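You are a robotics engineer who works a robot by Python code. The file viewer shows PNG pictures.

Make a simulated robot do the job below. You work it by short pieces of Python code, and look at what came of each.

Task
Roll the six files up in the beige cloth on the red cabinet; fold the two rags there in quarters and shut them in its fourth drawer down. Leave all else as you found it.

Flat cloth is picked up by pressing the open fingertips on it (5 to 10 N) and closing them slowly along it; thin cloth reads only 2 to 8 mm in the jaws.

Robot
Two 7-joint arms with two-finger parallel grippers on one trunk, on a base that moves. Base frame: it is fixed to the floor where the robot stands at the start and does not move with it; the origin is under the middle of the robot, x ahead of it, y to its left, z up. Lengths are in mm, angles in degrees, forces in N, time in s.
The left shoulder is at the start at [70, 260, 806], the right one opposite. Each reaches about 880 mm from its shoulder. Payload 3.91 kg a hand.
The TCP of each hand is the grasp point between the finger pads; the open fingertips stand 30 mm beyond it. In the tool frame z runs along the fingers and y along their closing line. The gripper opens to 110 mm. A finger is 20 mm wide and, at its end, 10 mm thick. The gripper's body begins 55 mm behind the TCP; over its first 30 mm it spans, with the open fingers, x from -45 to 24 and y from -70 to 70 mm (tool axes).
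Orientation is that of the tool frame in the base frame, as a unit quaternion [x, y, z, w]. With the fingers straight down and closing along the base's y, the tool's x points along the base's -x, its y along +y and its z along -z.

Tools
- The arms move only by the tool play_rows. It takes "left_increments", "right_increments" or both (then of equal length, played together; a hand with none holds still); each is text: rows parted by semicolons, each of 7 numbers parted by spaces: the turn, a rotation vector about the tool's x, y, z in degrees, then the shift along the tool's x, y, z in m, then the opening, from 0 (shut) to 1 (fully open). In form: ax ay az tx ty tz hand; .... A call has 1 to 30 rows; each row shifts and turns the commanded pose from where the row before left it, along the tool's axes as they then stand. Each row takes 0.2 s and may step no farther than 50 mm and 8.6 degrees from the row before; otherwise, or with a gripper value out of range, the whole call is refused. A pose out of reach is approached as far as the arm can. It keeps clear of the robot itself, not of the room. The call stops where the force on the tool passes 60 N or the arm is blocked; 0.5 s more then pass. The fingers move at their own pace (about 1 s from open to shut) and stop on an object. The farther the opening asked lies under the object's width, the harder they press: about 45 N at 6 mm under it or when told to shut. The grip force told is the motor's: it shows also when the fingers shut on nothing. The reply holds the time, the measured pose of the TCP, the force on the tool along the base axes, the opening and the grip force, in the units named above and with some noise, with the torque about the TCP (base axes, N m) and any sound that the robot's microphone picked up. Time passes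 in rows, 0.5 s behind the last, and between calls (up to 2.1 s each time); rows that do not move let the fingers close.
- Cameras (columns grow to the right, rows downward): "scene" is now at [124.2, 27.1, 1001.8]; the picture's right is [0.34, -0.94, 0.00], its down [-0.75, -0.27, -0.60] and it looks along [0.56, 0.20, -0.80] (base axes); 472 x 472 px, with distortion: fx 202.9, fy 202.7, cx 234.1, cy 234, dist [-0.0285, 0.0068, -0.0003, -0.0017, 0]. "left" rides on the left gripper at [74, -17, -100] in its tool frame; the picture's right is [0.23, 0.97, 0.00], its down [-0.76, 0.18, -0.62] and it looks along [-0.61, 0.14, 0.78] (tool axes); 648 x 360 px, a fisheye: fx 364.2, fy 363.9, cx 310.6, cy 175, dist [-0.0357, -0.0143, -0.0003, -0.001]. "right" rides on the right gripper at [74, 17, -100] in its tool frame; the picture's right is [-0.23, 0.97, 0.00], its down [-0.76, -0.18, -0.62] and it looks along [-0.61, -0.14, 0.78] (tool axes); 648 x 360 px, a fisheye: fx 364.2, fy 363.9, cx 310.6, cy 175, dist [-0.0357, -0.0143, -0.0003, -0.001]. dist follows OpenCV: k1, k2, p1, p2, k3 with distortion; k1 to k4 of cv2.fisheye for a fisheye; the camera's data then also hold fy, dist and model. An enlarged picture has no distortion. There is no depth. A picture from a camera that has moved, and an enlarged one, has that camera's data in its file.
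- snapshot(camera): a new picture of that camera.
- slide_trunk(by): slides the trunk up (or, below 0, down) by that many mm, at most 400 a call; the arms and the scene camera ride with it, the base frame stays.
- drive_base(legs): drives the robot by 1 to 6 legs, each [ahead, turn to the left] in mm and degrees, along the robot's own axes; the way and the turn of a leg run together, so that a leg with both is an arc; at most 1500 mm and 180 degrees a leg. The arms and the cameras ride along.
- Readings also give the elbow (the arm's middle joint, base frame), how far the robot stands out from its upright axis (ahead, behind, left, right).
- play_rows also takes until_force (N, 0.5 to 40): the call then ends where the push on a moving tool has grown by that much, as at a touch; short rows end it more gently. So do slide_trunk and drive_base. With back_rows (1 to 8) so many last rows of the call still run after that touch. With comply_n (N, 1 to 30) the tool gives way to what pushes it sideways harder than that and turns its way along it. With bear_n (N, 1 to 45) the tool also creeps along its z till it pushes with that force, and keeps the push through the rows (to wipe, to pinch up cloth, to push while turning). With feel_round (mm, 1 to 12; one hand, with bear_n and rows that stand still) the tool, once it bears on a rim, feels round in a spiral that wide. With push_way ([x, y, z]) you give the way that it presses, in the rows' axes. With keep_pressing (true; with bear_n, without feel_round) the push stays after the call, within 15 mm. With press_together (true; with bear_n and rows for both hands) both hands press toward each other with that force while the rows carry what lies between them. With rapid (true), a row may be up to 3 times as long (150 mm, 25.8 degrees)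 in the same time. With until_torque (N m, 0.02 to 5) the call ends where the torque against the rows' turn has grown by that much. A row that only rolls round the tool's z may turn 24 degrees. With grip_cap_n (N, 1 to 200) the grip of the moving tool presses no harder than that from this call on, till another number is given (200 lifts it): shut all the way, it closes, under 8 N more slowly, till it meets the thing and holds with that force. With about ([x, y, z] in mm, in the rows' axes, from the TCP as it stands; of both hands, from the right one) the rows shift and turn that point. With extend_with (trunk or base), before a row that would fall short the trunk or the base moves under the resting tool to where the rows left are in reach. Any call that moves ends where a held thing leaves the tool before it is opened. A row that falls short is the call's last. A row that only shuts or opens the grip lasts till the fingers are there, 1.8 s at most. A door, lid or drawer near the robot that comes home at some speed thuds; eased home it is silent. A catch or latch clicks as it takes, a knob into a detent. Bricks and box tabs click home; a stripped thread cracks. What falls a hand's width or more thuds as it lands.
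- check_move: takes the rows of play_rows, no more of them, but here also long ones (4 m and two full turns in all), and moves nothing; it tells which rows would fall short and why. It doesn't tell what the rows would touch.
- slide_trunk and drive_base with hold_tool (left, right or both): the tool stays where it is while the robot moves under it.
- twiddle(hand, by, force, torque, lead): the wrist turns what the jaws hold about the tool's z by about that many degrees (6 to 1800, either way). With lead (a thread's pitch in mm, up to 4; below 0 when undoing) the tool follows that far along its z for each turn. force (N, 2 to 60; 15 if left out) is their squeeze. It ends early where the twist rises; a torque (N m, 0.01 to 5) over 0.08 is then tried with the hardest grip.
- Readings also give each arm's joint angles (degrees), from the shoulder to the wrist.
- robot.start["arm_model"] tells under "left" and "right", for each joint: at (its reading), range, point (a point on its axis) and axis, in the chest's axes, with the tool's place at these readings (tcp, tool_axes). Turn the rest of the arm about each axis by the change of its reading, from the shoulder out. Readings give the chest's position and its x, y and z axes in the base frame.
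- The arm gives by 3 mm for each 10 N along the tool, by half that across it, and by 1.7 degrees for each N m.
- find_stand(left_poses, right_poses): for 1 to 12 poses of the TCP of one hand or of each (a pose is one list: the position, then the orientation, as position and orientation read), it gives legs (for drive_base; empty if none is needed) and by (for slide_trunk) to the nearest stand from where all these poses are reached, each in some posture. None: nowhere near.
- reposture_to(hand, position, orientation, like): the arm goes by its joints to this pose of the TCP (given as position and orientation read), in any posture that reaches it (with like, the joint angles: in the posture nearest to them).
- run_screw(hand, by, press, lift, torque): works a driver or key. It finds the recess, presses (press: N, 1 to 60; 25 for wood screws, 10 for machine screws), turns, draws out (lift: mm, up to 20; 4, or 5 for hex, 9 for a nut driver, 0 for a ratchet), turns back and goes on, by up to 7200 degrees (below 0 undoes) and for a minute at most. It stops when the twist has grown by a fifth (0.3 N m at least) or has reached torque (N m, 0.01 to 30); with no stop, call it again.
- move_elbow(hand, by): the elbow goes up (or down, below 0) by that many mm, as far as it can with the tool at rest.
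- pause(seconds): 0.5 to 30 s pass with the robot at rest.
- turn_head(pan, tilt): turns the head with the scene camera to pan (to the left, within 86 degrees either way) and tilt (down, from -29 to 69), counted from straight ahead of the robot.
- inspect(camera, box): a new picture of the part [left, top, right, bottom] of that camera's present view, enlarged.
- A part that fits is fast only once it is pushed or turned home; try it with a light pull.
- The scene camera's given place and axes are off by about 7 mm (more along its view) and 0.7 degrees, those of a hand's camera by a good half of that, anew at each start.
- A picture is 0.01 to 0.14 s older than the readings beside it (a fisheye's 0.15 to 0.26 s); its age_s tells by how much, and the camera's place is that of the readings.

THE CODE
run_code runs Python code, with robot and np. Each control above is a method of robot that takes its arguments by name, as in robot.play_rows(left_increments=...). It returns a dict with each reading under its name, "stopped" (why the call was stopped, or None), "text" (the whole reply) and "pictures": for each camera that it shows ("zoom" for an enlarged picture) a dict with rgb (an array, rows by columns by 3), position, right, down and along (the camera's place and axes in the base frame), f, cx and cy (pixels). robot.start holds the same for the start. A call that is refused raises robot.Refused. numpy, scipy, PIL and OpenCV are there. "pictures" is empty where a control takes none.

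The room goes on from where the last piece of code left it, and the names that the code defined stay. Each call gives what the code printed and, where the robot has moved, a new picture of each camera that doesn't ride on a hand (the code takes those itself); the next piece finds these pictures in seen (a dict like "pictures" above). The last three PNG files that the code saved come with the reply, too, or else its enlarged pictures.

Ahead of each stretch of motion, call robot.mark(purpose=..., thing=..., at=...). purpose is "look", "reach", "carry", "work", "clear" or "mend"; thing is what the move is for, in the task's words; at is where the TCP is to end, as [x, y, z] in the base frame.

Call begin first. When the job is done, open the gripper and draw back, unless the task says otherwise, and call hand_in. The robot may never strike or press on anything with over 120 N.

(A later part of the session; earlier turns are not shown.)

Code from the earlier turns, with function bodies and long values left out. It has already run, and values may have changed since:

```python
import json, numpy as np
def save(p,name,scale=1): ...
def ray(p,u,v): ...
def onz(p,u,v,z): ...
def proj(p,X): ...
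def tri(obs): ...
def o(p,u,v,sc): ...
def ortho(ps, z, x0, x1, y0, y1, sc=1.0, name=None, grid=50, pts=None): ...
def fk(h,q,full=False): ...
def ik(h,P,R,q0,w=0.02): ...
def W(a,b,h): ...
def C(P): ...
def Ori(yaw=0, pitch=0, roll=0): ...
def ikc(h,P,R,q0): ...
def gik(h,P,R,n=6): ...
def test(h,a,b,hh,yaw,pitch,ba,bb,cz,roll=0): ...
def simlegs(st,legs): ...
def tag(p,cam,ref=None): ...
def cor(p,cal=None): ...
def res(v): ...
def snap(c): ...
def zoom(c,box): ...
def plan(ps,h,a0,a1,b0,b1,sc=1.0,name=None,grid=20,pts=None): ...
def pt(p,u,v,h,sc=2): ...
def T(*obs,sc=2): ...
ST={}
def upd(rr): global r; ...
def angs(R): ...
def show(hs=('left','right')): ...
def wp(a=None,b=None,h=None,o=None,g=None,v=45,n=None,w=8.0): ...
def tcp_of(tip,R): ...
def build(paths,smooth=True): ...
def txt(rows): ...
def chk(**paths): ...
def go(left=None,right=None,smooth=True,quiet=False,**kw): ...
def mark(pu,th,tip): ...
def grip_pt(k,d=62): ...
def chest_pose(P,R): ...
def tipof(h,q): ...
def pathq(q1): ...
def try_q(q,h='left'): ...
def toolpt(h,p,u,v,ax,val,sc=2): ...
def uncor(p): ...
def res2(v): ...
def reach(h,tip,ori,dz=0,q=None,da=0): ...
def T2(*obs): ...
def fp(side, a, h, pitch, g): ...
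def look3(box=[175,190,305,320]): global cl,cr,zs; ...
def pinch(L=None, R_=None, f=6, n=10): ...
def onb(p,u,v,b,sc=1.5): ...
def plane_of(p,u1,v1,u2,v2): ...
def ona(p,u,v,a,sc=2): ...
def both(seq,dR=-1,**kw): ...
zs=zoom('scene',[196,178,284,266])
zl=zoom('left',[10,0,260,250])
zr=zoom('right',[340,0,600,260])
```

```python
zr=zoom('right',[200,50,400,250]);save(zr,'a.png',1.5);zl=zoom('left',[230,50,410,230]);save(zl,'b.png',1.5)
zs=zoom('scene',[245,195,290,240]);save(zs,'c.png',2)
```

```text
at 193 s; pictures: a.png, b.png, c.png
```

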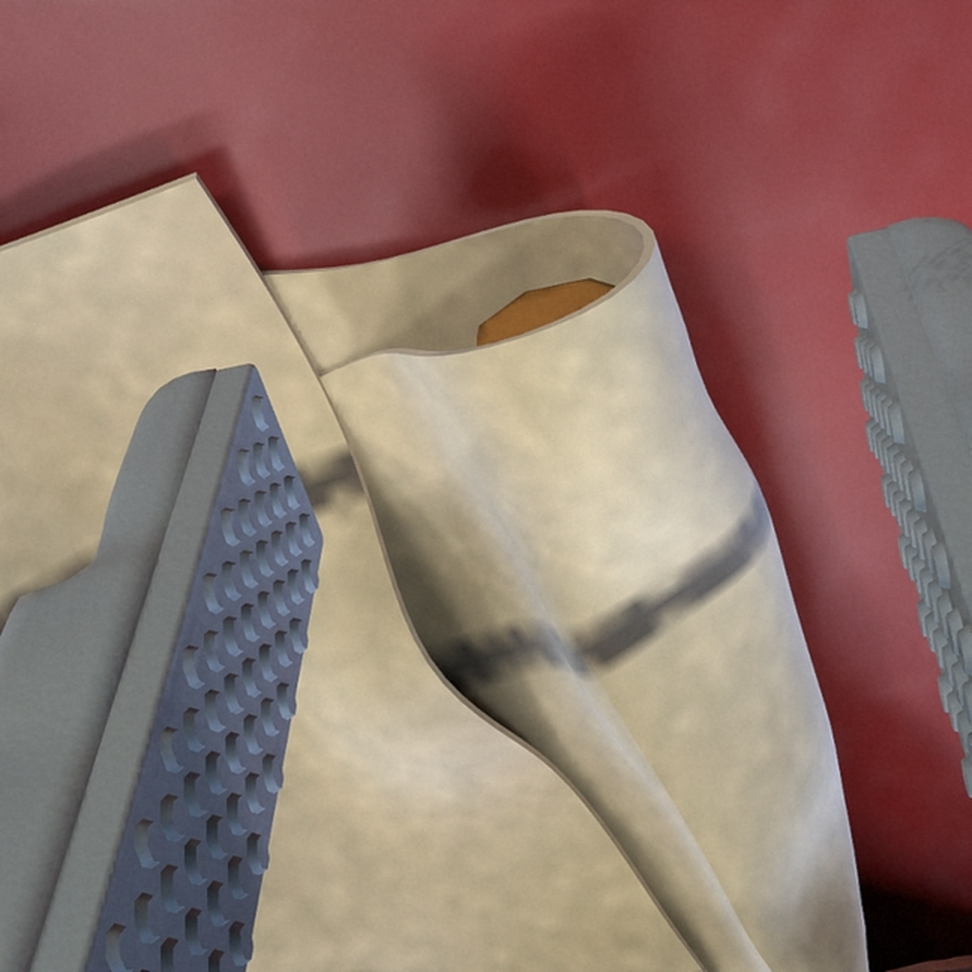

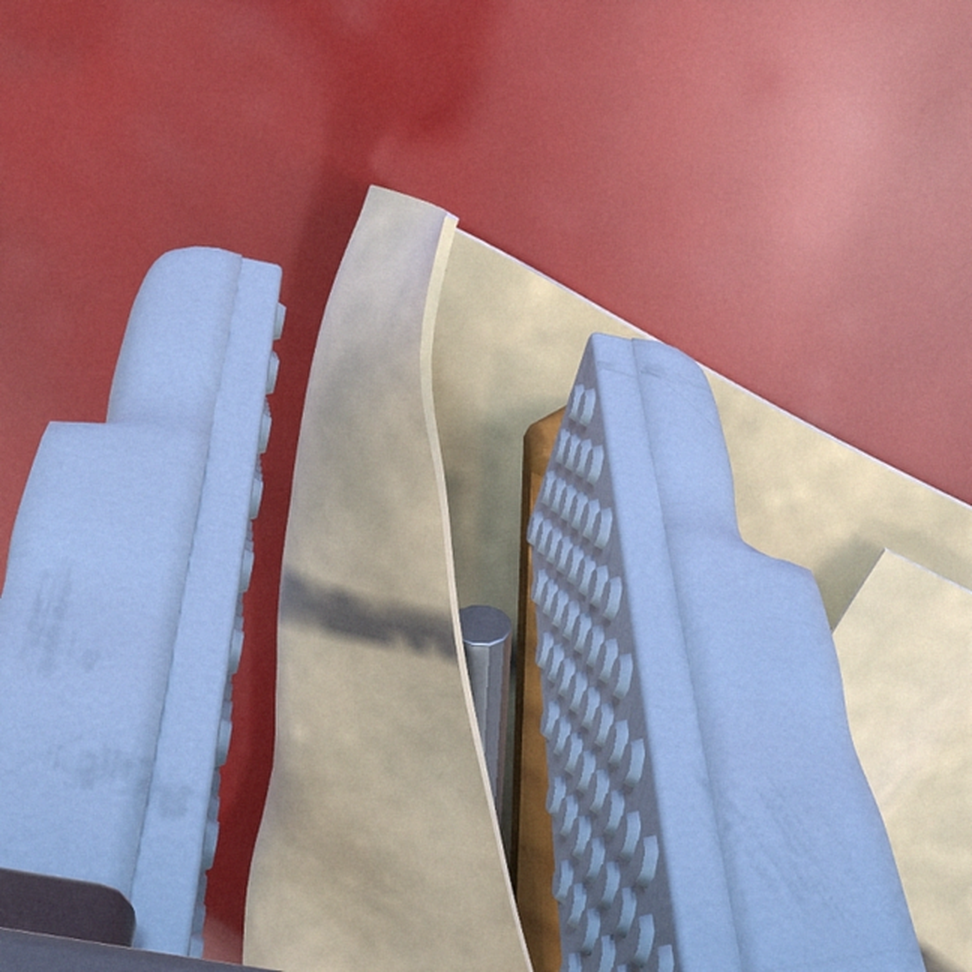

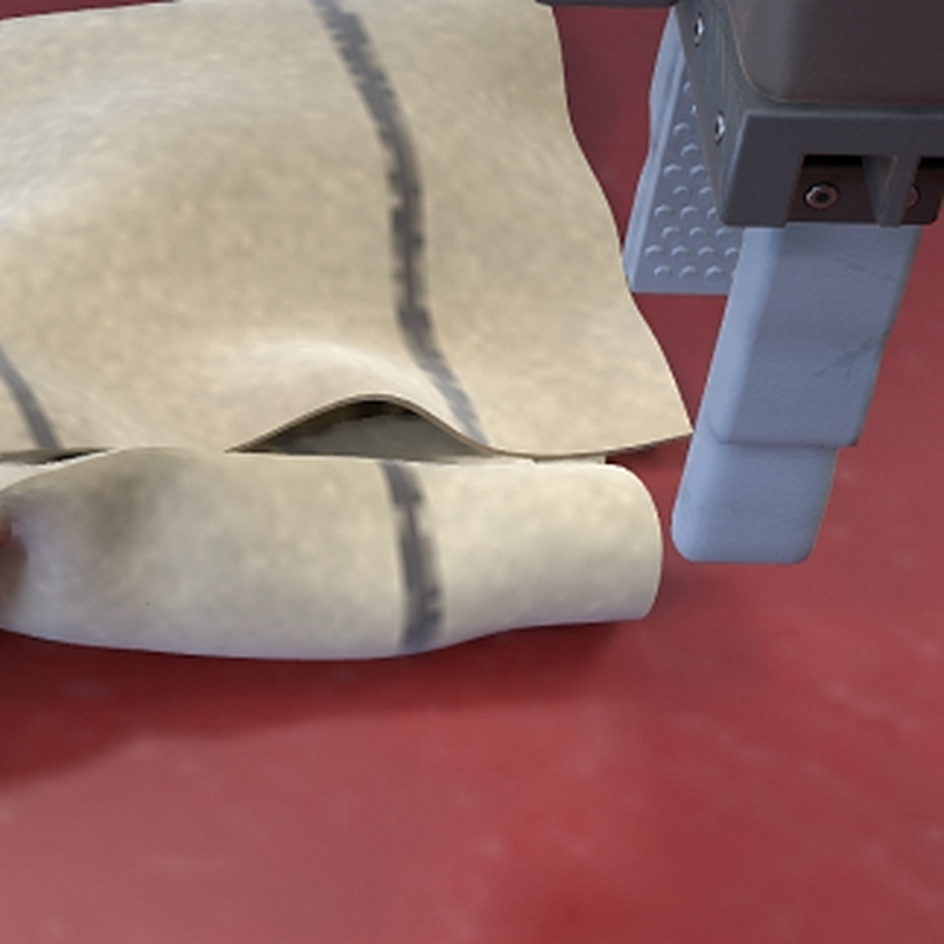

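```python
def hp(p,u,v,h): return pt(p,u,v,h,1.5).round(1)
n_=np.array([np.cos(np.radians(33)),np.sin(np.radians(33))]);c0=ST['left']['tip'][:2]
for nm,q in (('corner',hp(zl,456,218,22)),('top',hp(zl,425,350,22)),('crease0',hp(zl,371,186,3)),('crease1',hp(zl,310,370,3)),('handle',hp(zl,525,435,12))):
    d=q[:2]-c0;print(nm,q,'n',round(d@n_,1),'t',round(d@[-n_[1],n_[0]],1))
print('R butt',hp(zr,548,310,8),'wall',hp(zr,655,240,12),hp(zr,765,510,10),'valley',hp(zr,400,520,5),'flap corner',hp(zr,197,175,5))
```

```text
corner [175.3 109.8  22. ] n 4.9 t 7.7
top [183.   98.4  22. ] n 5.1 t -6.1
crease0 [173.2 100.1   3. ] n -2.2 t 0.7
crease1 [183.4  80.5   3. ] n -4.3 t -21.3
handle [201.2  95.3  12. ] n 18.7 t -18.6
R butt [ 278.3 -108.     8. ] wall [ 264.9 -115.6   12. ] [258.6 -76.7  10. ] valley [303.5 -81.9   5. ] flap corner [ 312. -131.    5.]
at 193 s; pictures: none, as the robot has not moved
```

```python
go(left=[wp(176.5,100,26,g=20,v=12),wp(h=6,v=8),wp(g=0,n=4),wp(n=2)],right=[wp(273,-88,34,g=40,v=25),wp(h=7,v=8),wp(g=8,n=4),wp(n=2)])
look3([185,175,295,285])
```

```text
left tip [177.  100.3   5.2] ypr [-57.   -0.1   0.1] open 1.8 grip 46.0 F [0.1 0.1 0. ] q [ 102    6 -115   92  -66   11  118]
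right tip [273.6 -88.6   6.5] ypr [89.9  0.1  0.1] open 21.6 grip 45.2 F [0.4 0.5 0.3] q [ 103    5 -126   71  -61   23   68]
t 196.9 stopped None ["left joints allow a turn about the tool's z of: [300.0, -60.0]", "right joints allow a turn about the tool's z of: [110.0, -250.0]"]
at 197 s; pictures: scene, a.png, b.png
```

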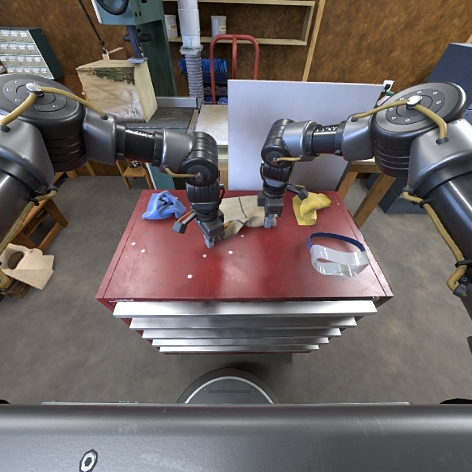

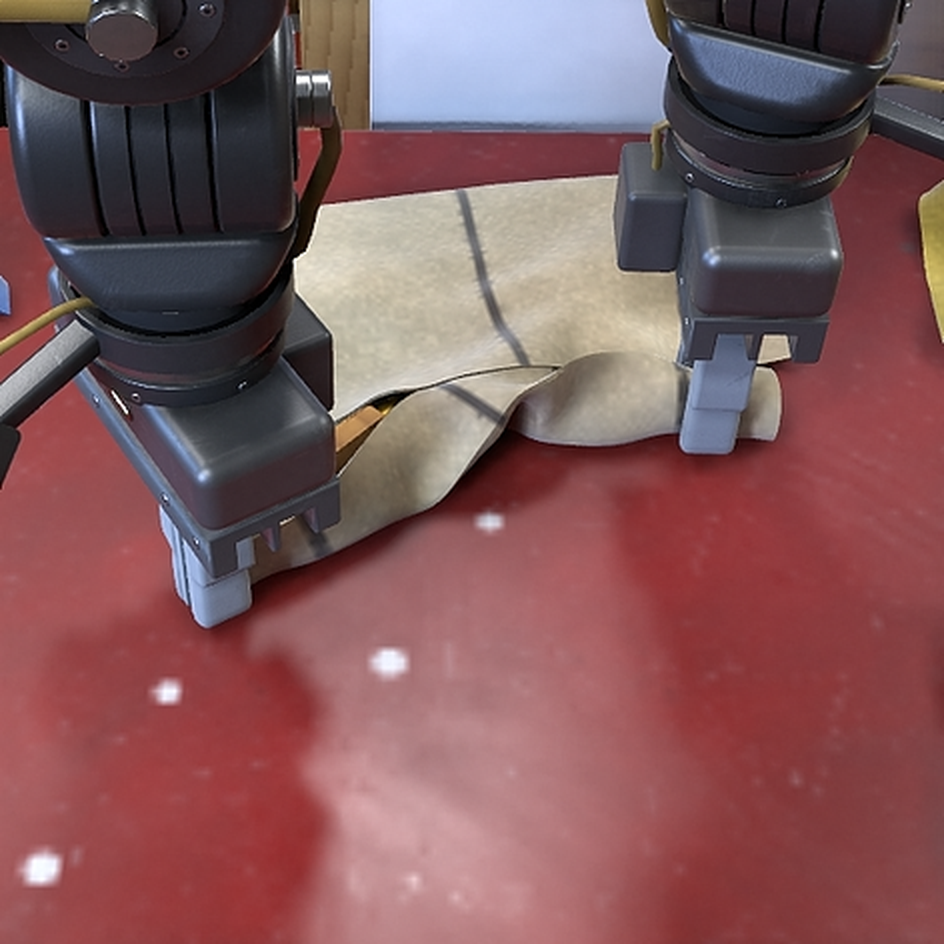

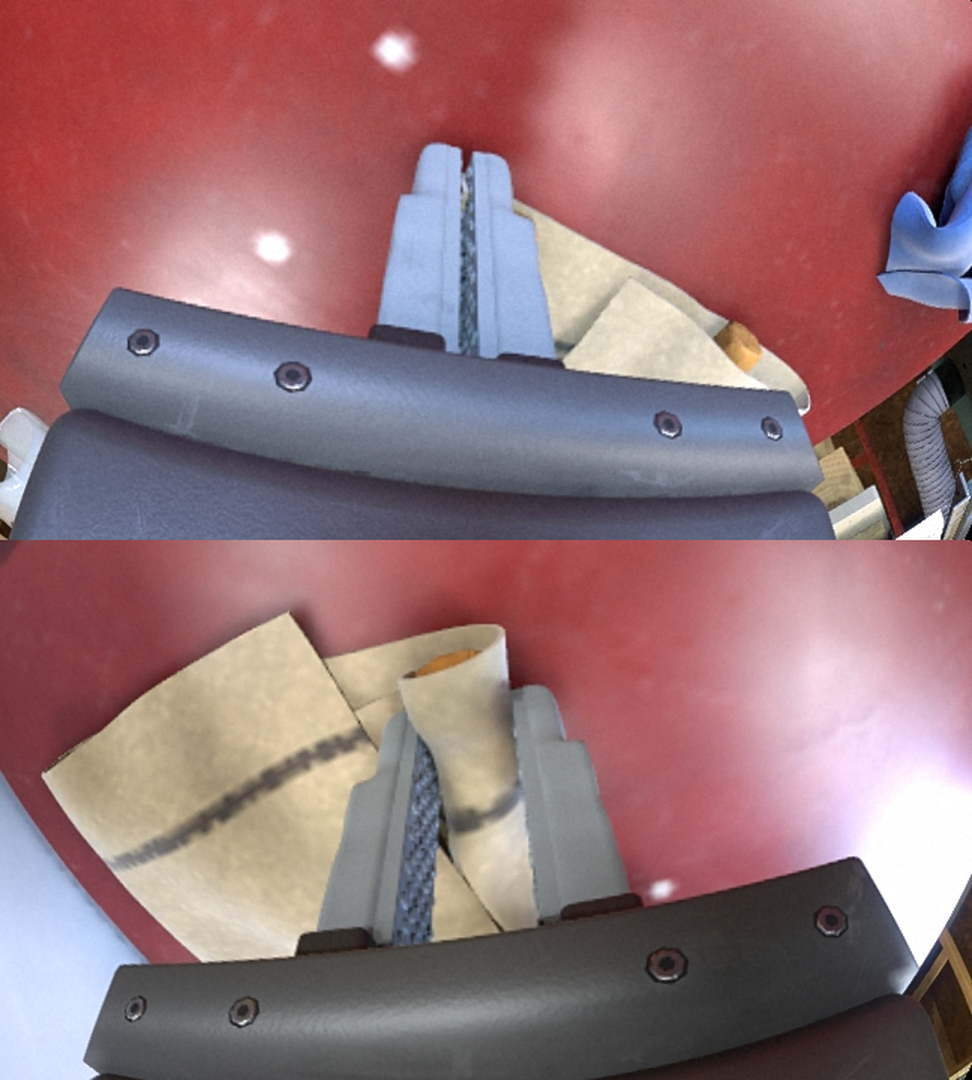

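```python
mark('mend','draw the beige cloth with the files nearer',(24,138,10))
go(left=[wp(165,102,9,v=6),wp(24,138,12,(-85,0),v=12)],right=[wp(258,-88,8,v=6),wp(88,-88,8,v=12)])
look3([170,195,305,330])
```

```text
left tip [ 24.1 138.2  13.1] ypr [-85.   -0.1  -0.2] open 1.8 grip 45.5 F [ 0.7 -0.5 -0.3] q [ 105   12 -113  131  -65   -1  120]
right tip [ 88.2 -87.6   8.5] ypr [89.9  0.1  0.1] open 21.6 grip 44.8 F [ 0.4  0.5 -0.9] q [ 106   15 -117  119  -62    3  102]
t 201.0 stopped None ["left joints allow a turn about the tool's z of: [290.0, -50.0]", "right joints allow a turn about the tool's z of: [70.0, -280.0]"]
at 201 s; pictures: scene, a.png, b.png
```

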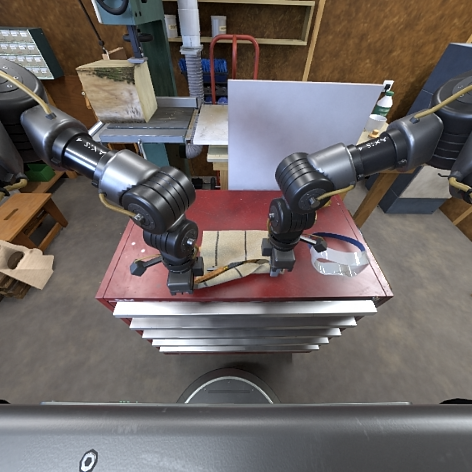

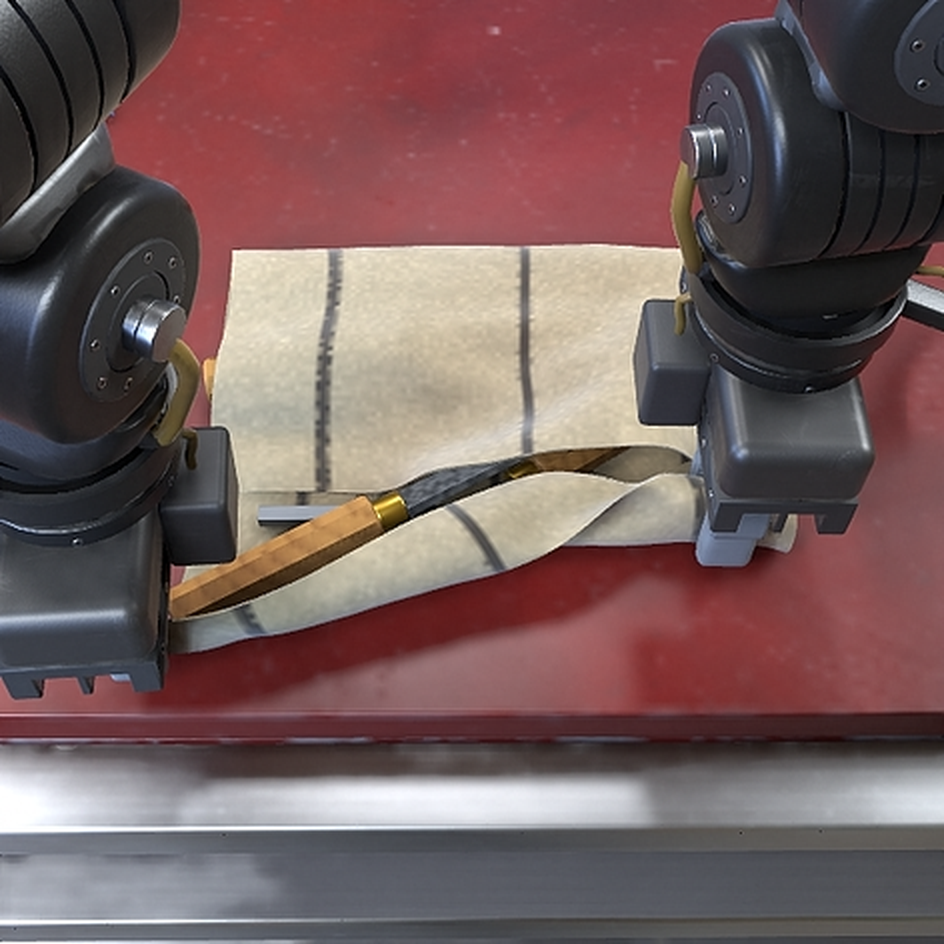

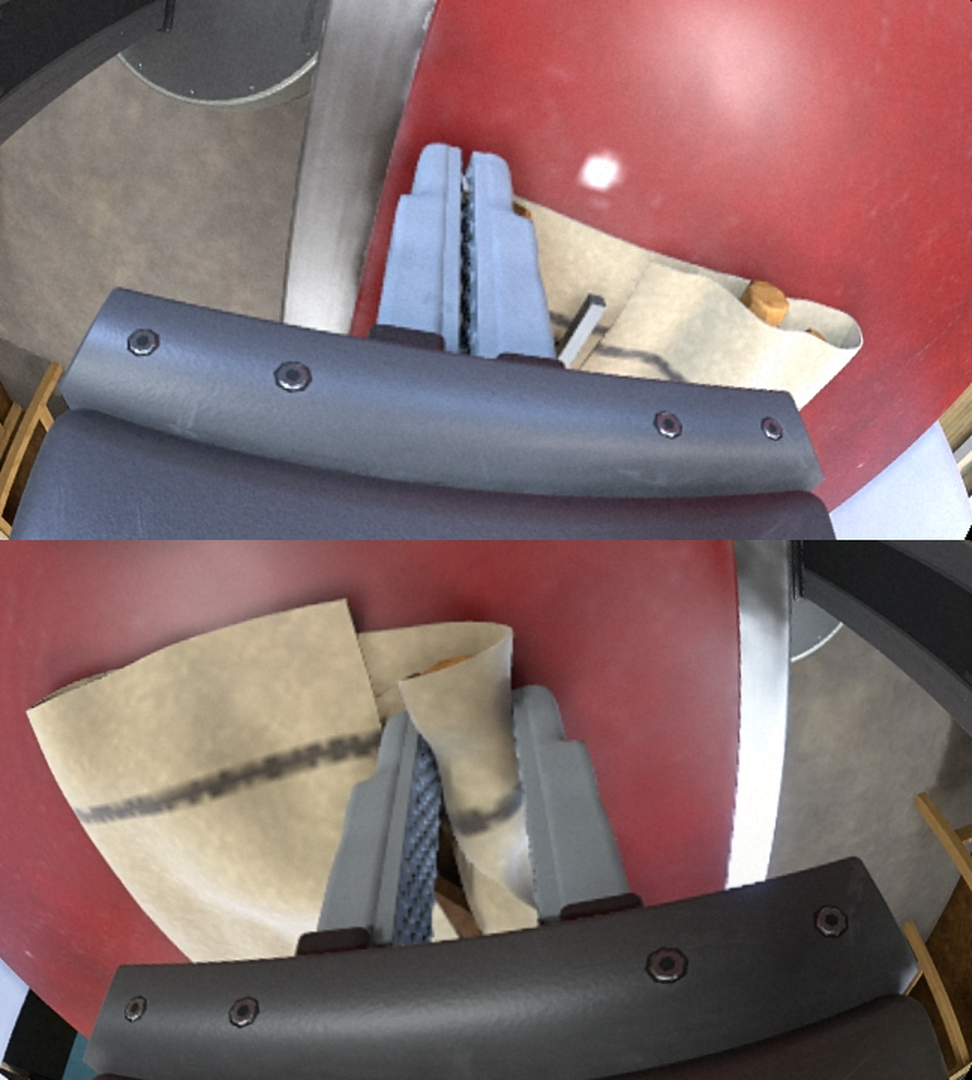

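```python
ST['right']['g']=22
go(right=[wp(g=32,n=2),wp(n=1),wp(88,-88,30,v=10),wp(95,-95,70,g=40,v=20)])
look3([185,215,305,335]);zr=zoom('right',[170,30,470,300]);save(zr,'c.png',1.5)
```

```text
right tip [ 95.5 -95.1  70. ] ypr [89.9  0.1  0.1] open 40.4 grip 0.2 F [-0.2  0.3 -0.4] q [ 114   17 -114  120  -64   12  101]
t 204.2 stopped None ["right joints allow a turn about the tool's z of: [70.0, -270.0]"]
at 204 s; pictures: scene, a.png, b.png, c.png
```

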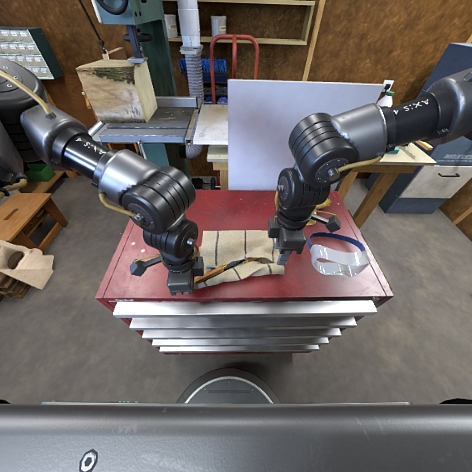

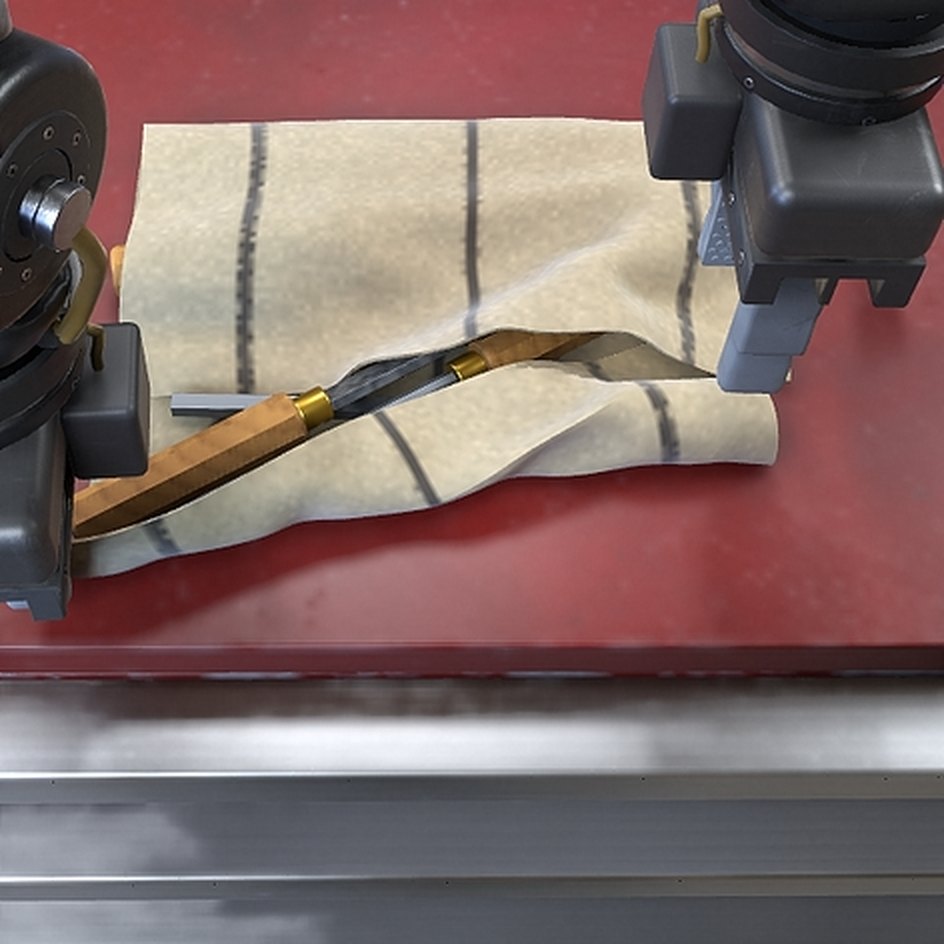

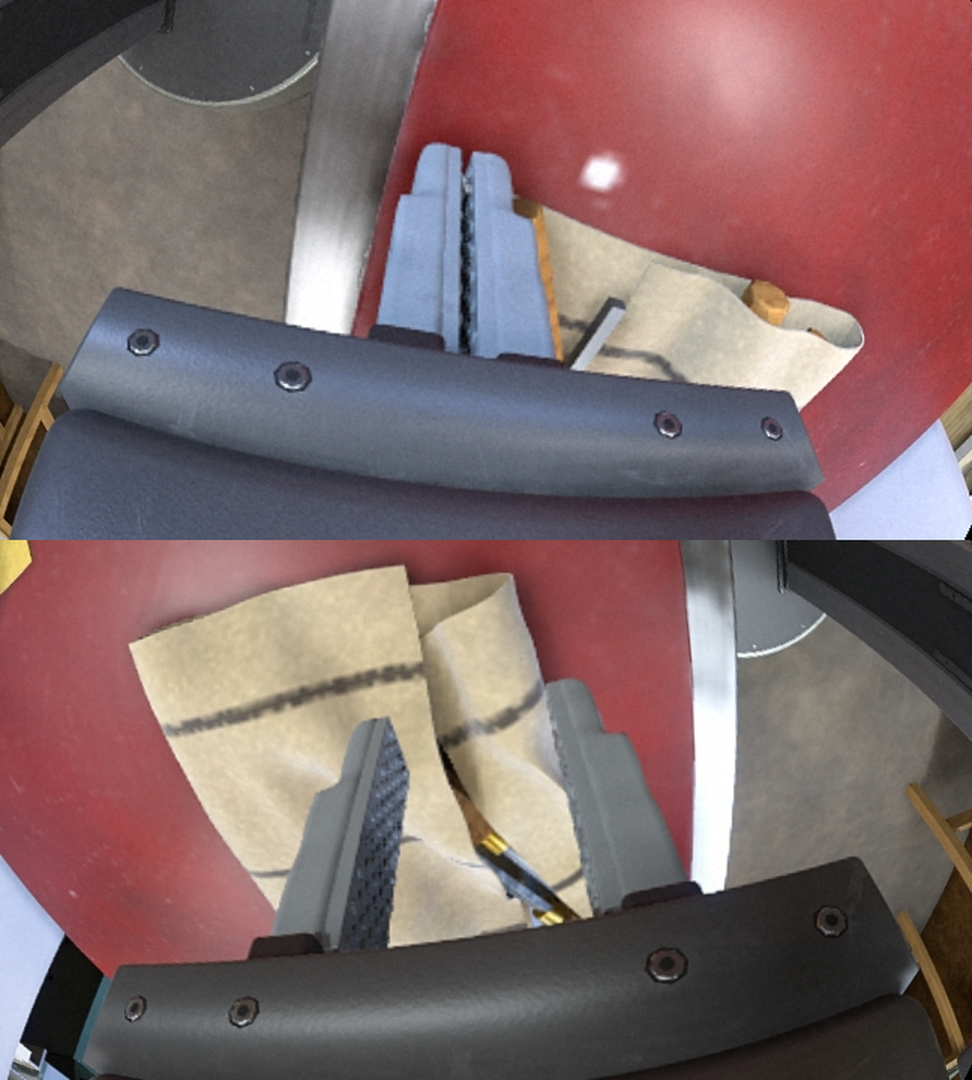

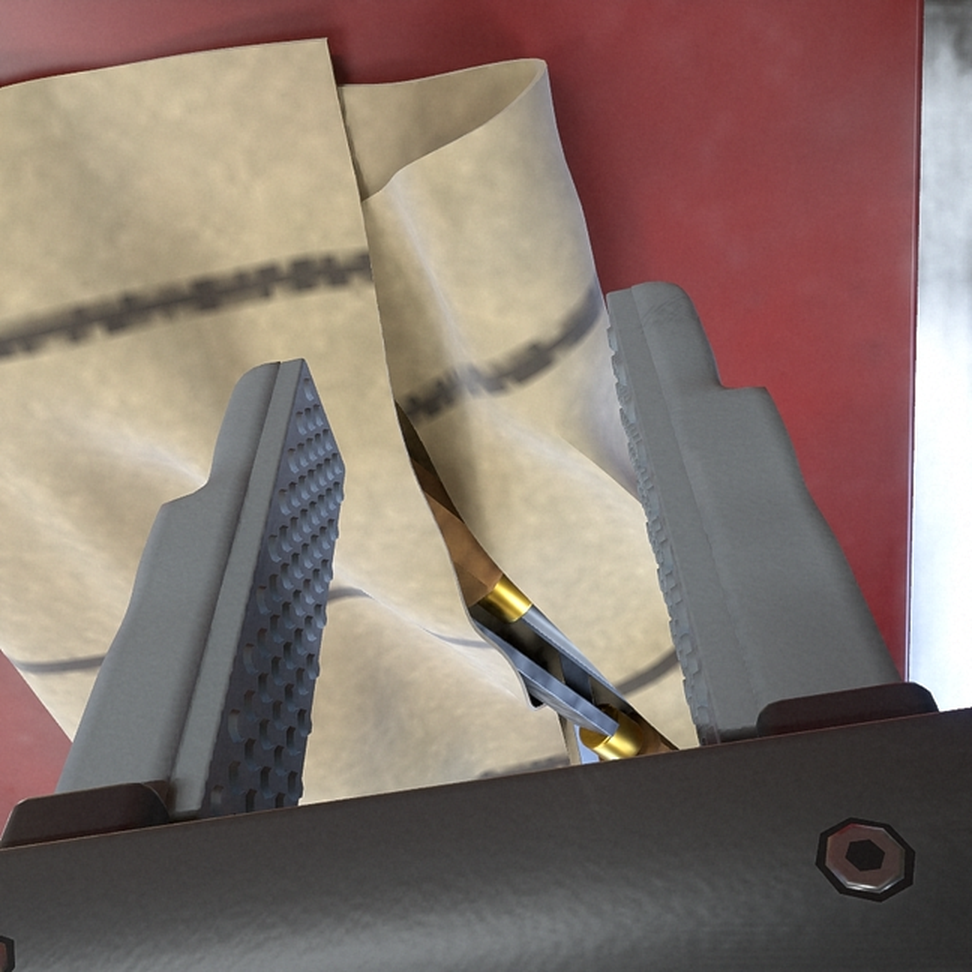

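```python
def tcurve(pa,uv,sa,pb,poly,sb):
    best=None;poly=np.array(poly,float)
    for i in range(len(poly)-1):
        for t in np.linspace(0,1,25):
            q=poly[i]*(1-t)+poly[i+1]*t;X,e=tri([o(pa,uv[0],uv[1],sa),o(pb,q[0],q[1],sb)])
            oo,d=ray(*o(pa,uv[0],uv[1],sa));ee=np.linalg.norm(np.cross(X-oo,d))
            if best is None or ee<best[0]: best=(ee,C(X).round(1))
    return best[1].tolist(),round(best[0],1)
edge=[(327,39),(345,120),(362,200),(375,280),(388,370),(410,455),(440,525),(458,575),(470,620),(510,665),(535,705),(560,715),(575,765)]
for uv in ((718,375),(690,365),(660,350),(630,332),(580,332),(500,330),(450,345),(360,365)): print(uv,tcurve(zs,uv,2,zr,edge,1.5))
print('ferrule E',T2((zs,465,366,2),(zr,508,599,1.5)),'ferrule rasp',T2((zs,314,406,2),(zr,620,740,1.5)))
plan([zs],15,0,260,-150,160,3,'c.png',grid=20);
```

```text
(718, 375) ([112.9, -101.1, 4.7], np.float64(0.0))
(690, 365) ([113.7, -89.9, 9.7], np.float64(0.1))
(660, 350) ([114.2, -77.2, 19.0], np.float64(0.1))
(630, 332) ([113.3, -64.3, 31.6], np.float64(0.1))
(580, 332) ([111.9, -45.8, 33.1], np.float64(0.0))
(500, 330) ([111.4, -16.7, 34.2], np.float64(0.0))
(450, 345) ([107.7, 1.2, 29.4], np.float64(0.0))
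(360, 365) ([98.1, 33.7, 29.7], np.float64(0.0))
ferrule E ([105.3, -5.1, 17.9], [0.8, 0.8]) ferrule rasp ([86.5, 49.6, 19.1], [0.6, 0.6])
at 204 s; pictures: c.png
```

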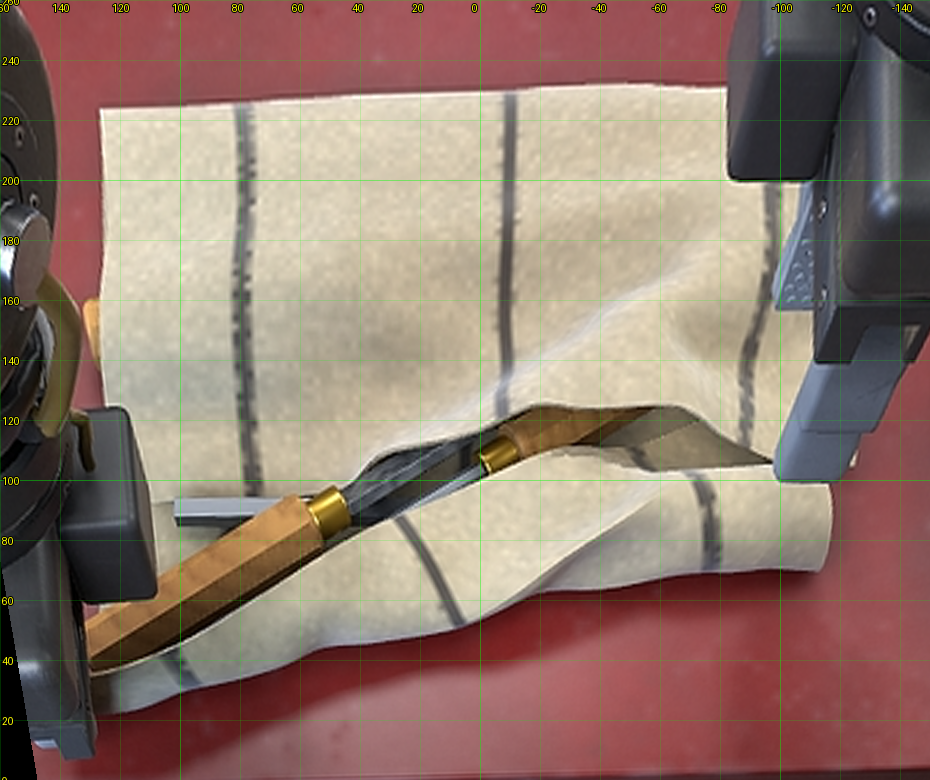

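```python
print('tube crest',T2((zs,655,395,2),(zr,468,380,1.5)),'stripe low',T2((zs,672,460,2),(zr,597,290,1.5)))
mark('mend','the near end of the beige cloth',(90,-76,24))
go(right=[wp(90,-76,40,(180,0),42,v=20),wp(h=29,v=8)])
look3([185,215,305,335])
```

```text
tube crest ([96.6, -70.9, 22.9], [4.2, 4.2]) stripe low ([72.3, -77.2, 14.0], [1.3, 1.3])
right tip [ 89.9 -76.4  28.7] ypr [-179.6   -0.2   -0.2] open 40.4 grip 0.1 F [ 0.   0.3 -0.2] q [ 111   12 -120  118  -59    7   13]
t 207.4 stopped None ["right joints allow a turn about the tool's z of: [160.0, -190.0]"]
at 207 s; pictures: scene, a.png, b.png
```

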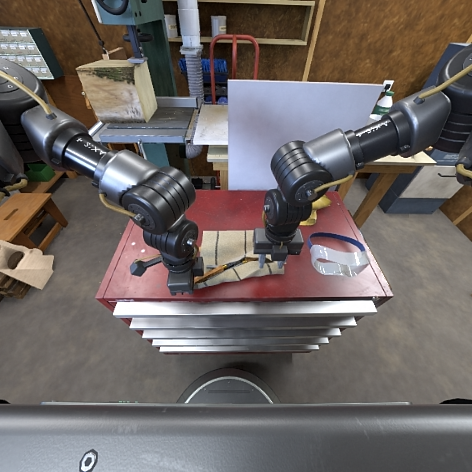

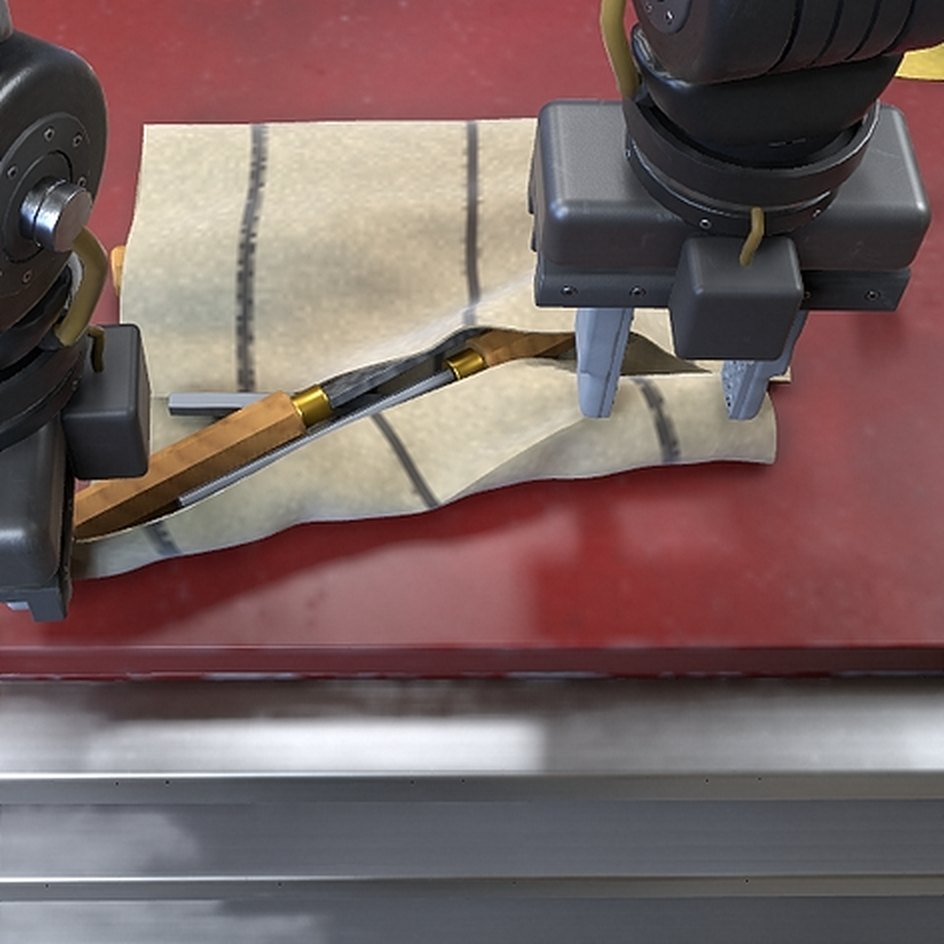

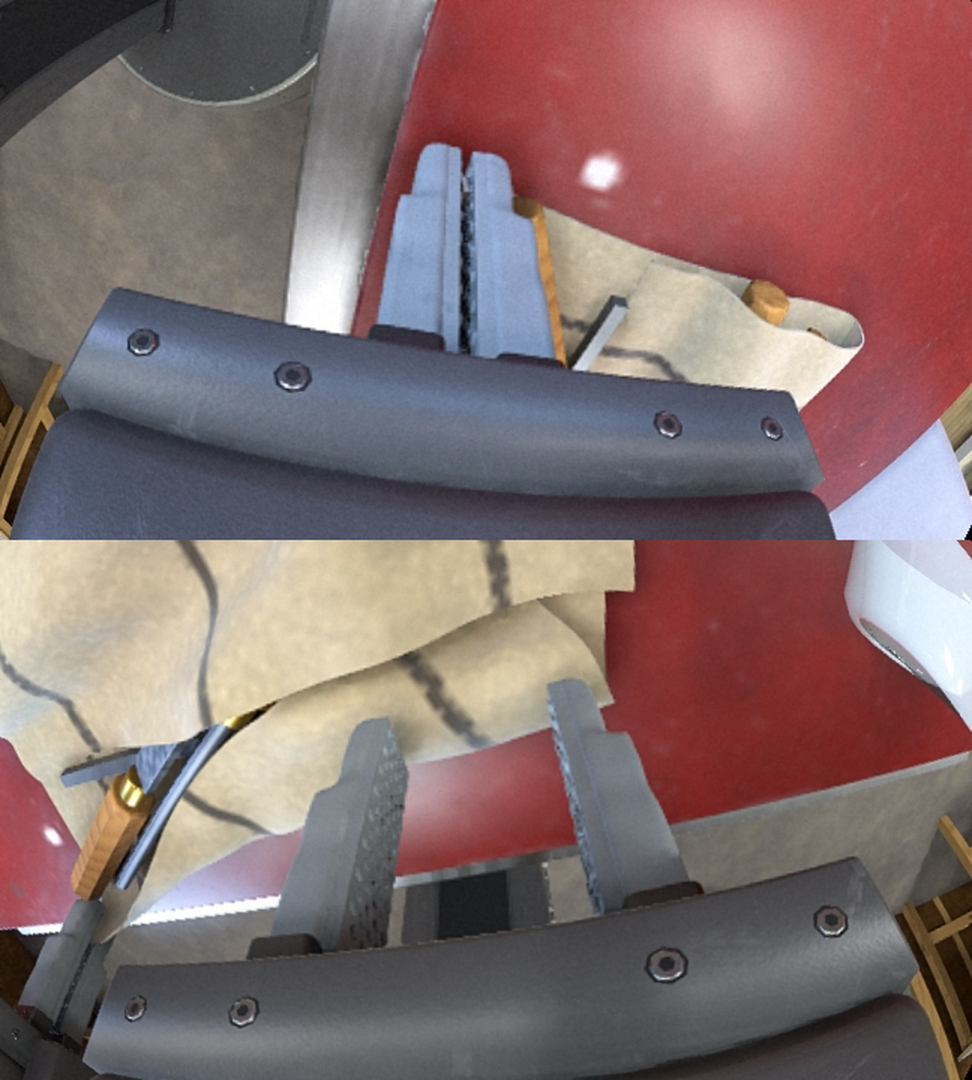

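```python
print(ST)
show()
```

```text
{'left': {'g': 0.0, 'R': array([[-0.2,  1. , -0. ],
       [ 1. ,  0.2, -0. ],
       [-0. , -0. , -1. ]]), 'tip': array([ 24.1, 138.1,  12.9])}, 'right': {'g': 42.0, 'R': array([[ 1. ,  0.1, -0. ],
       [ 0.1, -1. , -0. ],
       [-0. ,  0. , -1. ]]), 'tip': array([ 89.9, -76.4,  28.7])}}
left tip [ 24.1 138.1  12.9] ypr [-85.   -0.2  -0.2] open 1.8 grip 45.3 F [ 0.3 -0.5 -0.3] q [ 105   12 -113  131  -65   -1  120]
right tip [ 89.9 -76.4  28.7] ypr [-179.6   -0.2   -0.2] open 40.4 grip 0.1 F [ 0.   0.3 -0.2] q [ 111   12 -120  118  -59    7   13]
t 207.4 stopped None ["right joints allow a turn about the tool's z of: [160.0, -190.0]"]
at 207 s; pictures: none, as the robot has not moved
```

```python
look3(); sc_=snap('scene'); save(sc_,'c.png',2)
```

```text
at 207 s; pictures: a.png, b.png, c.png
```

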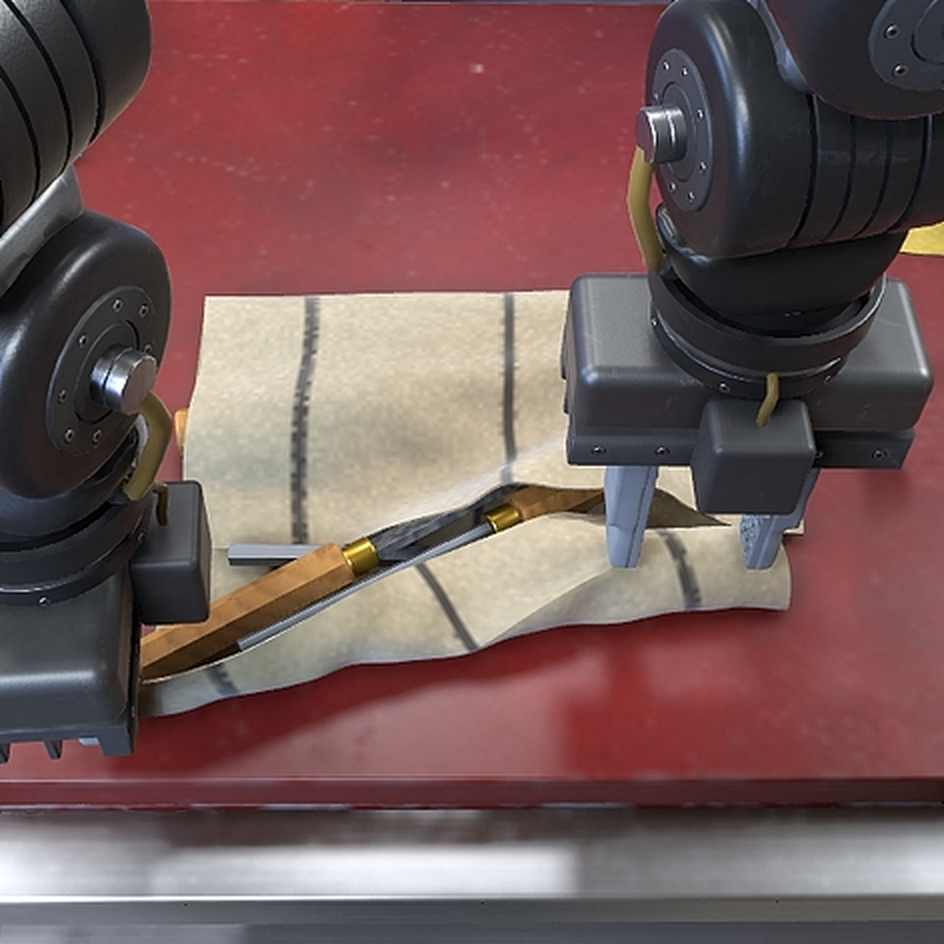

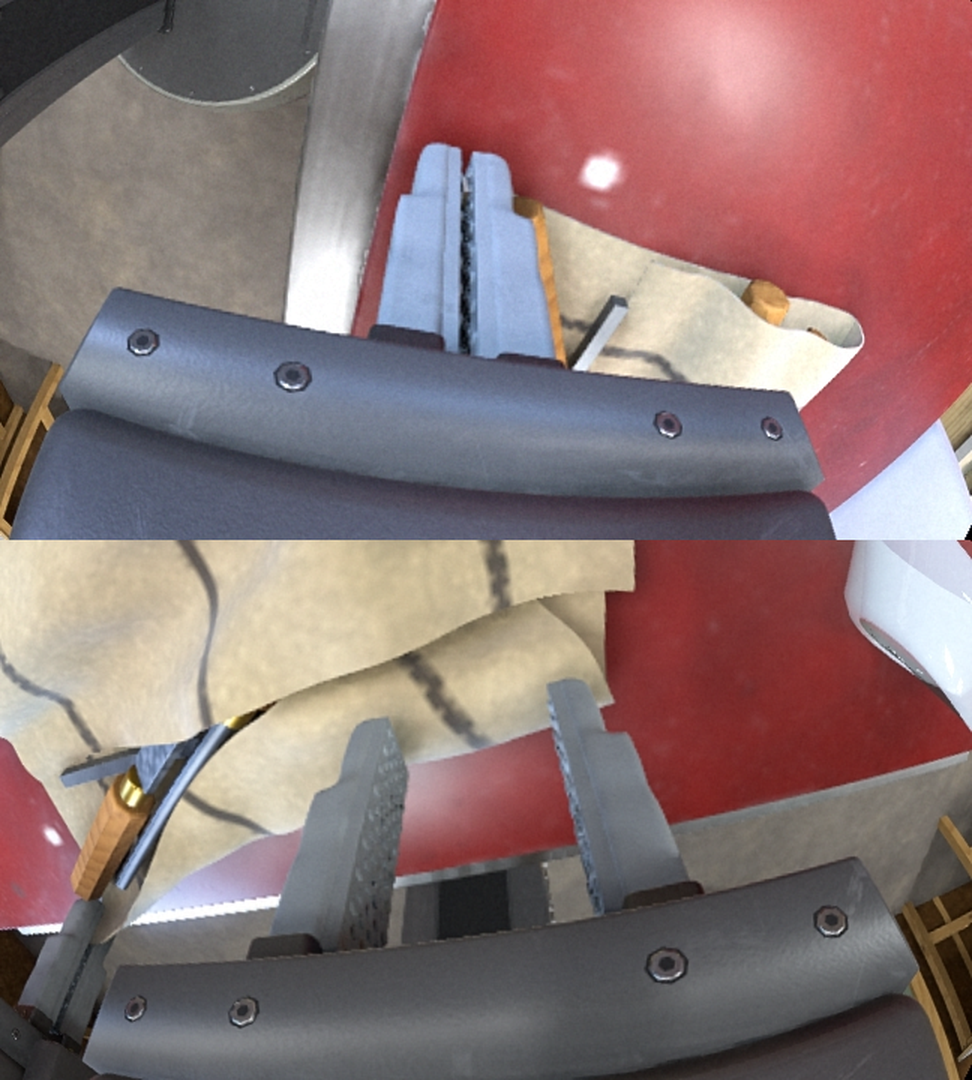

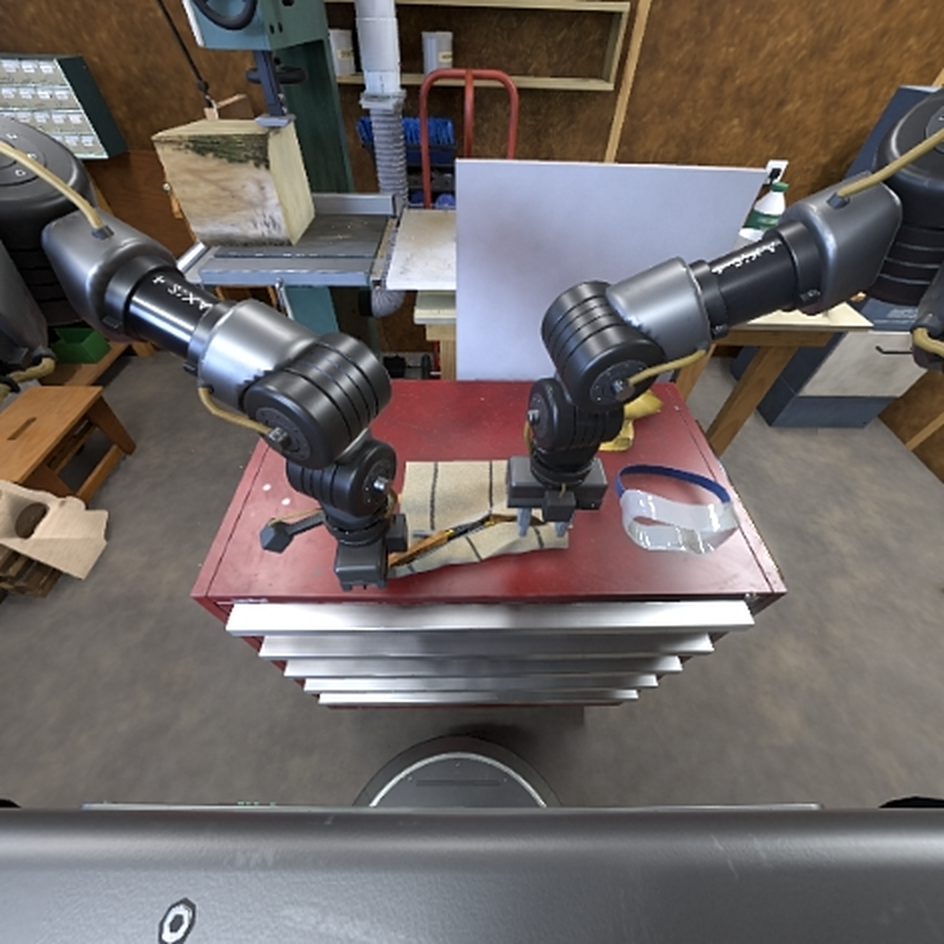

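```python
mark('mend','beige cloth',(90,-76,22))
go(right=[wp(90,-76,24,n=1)],quiet=True)
P=[wp(n=2),wp(g=0,n=10),wp(n=2)]
rr=go(right=P,bear_n=4)
look3()
```

```text
right tip [ 89.2 -75.4  22.1] ypr [-179.8   -0.    -0.3] open 0.0 grip 34.6 F [-0.1  0.1  3. ] q [ 111   12 -120  118  -58    6   13]
t 212.0 stopped None ["right joints allow a turn about the tool's z of: [160.0, -190.0]"]
at 212 s; pictures: scene, a.png, b.png
```

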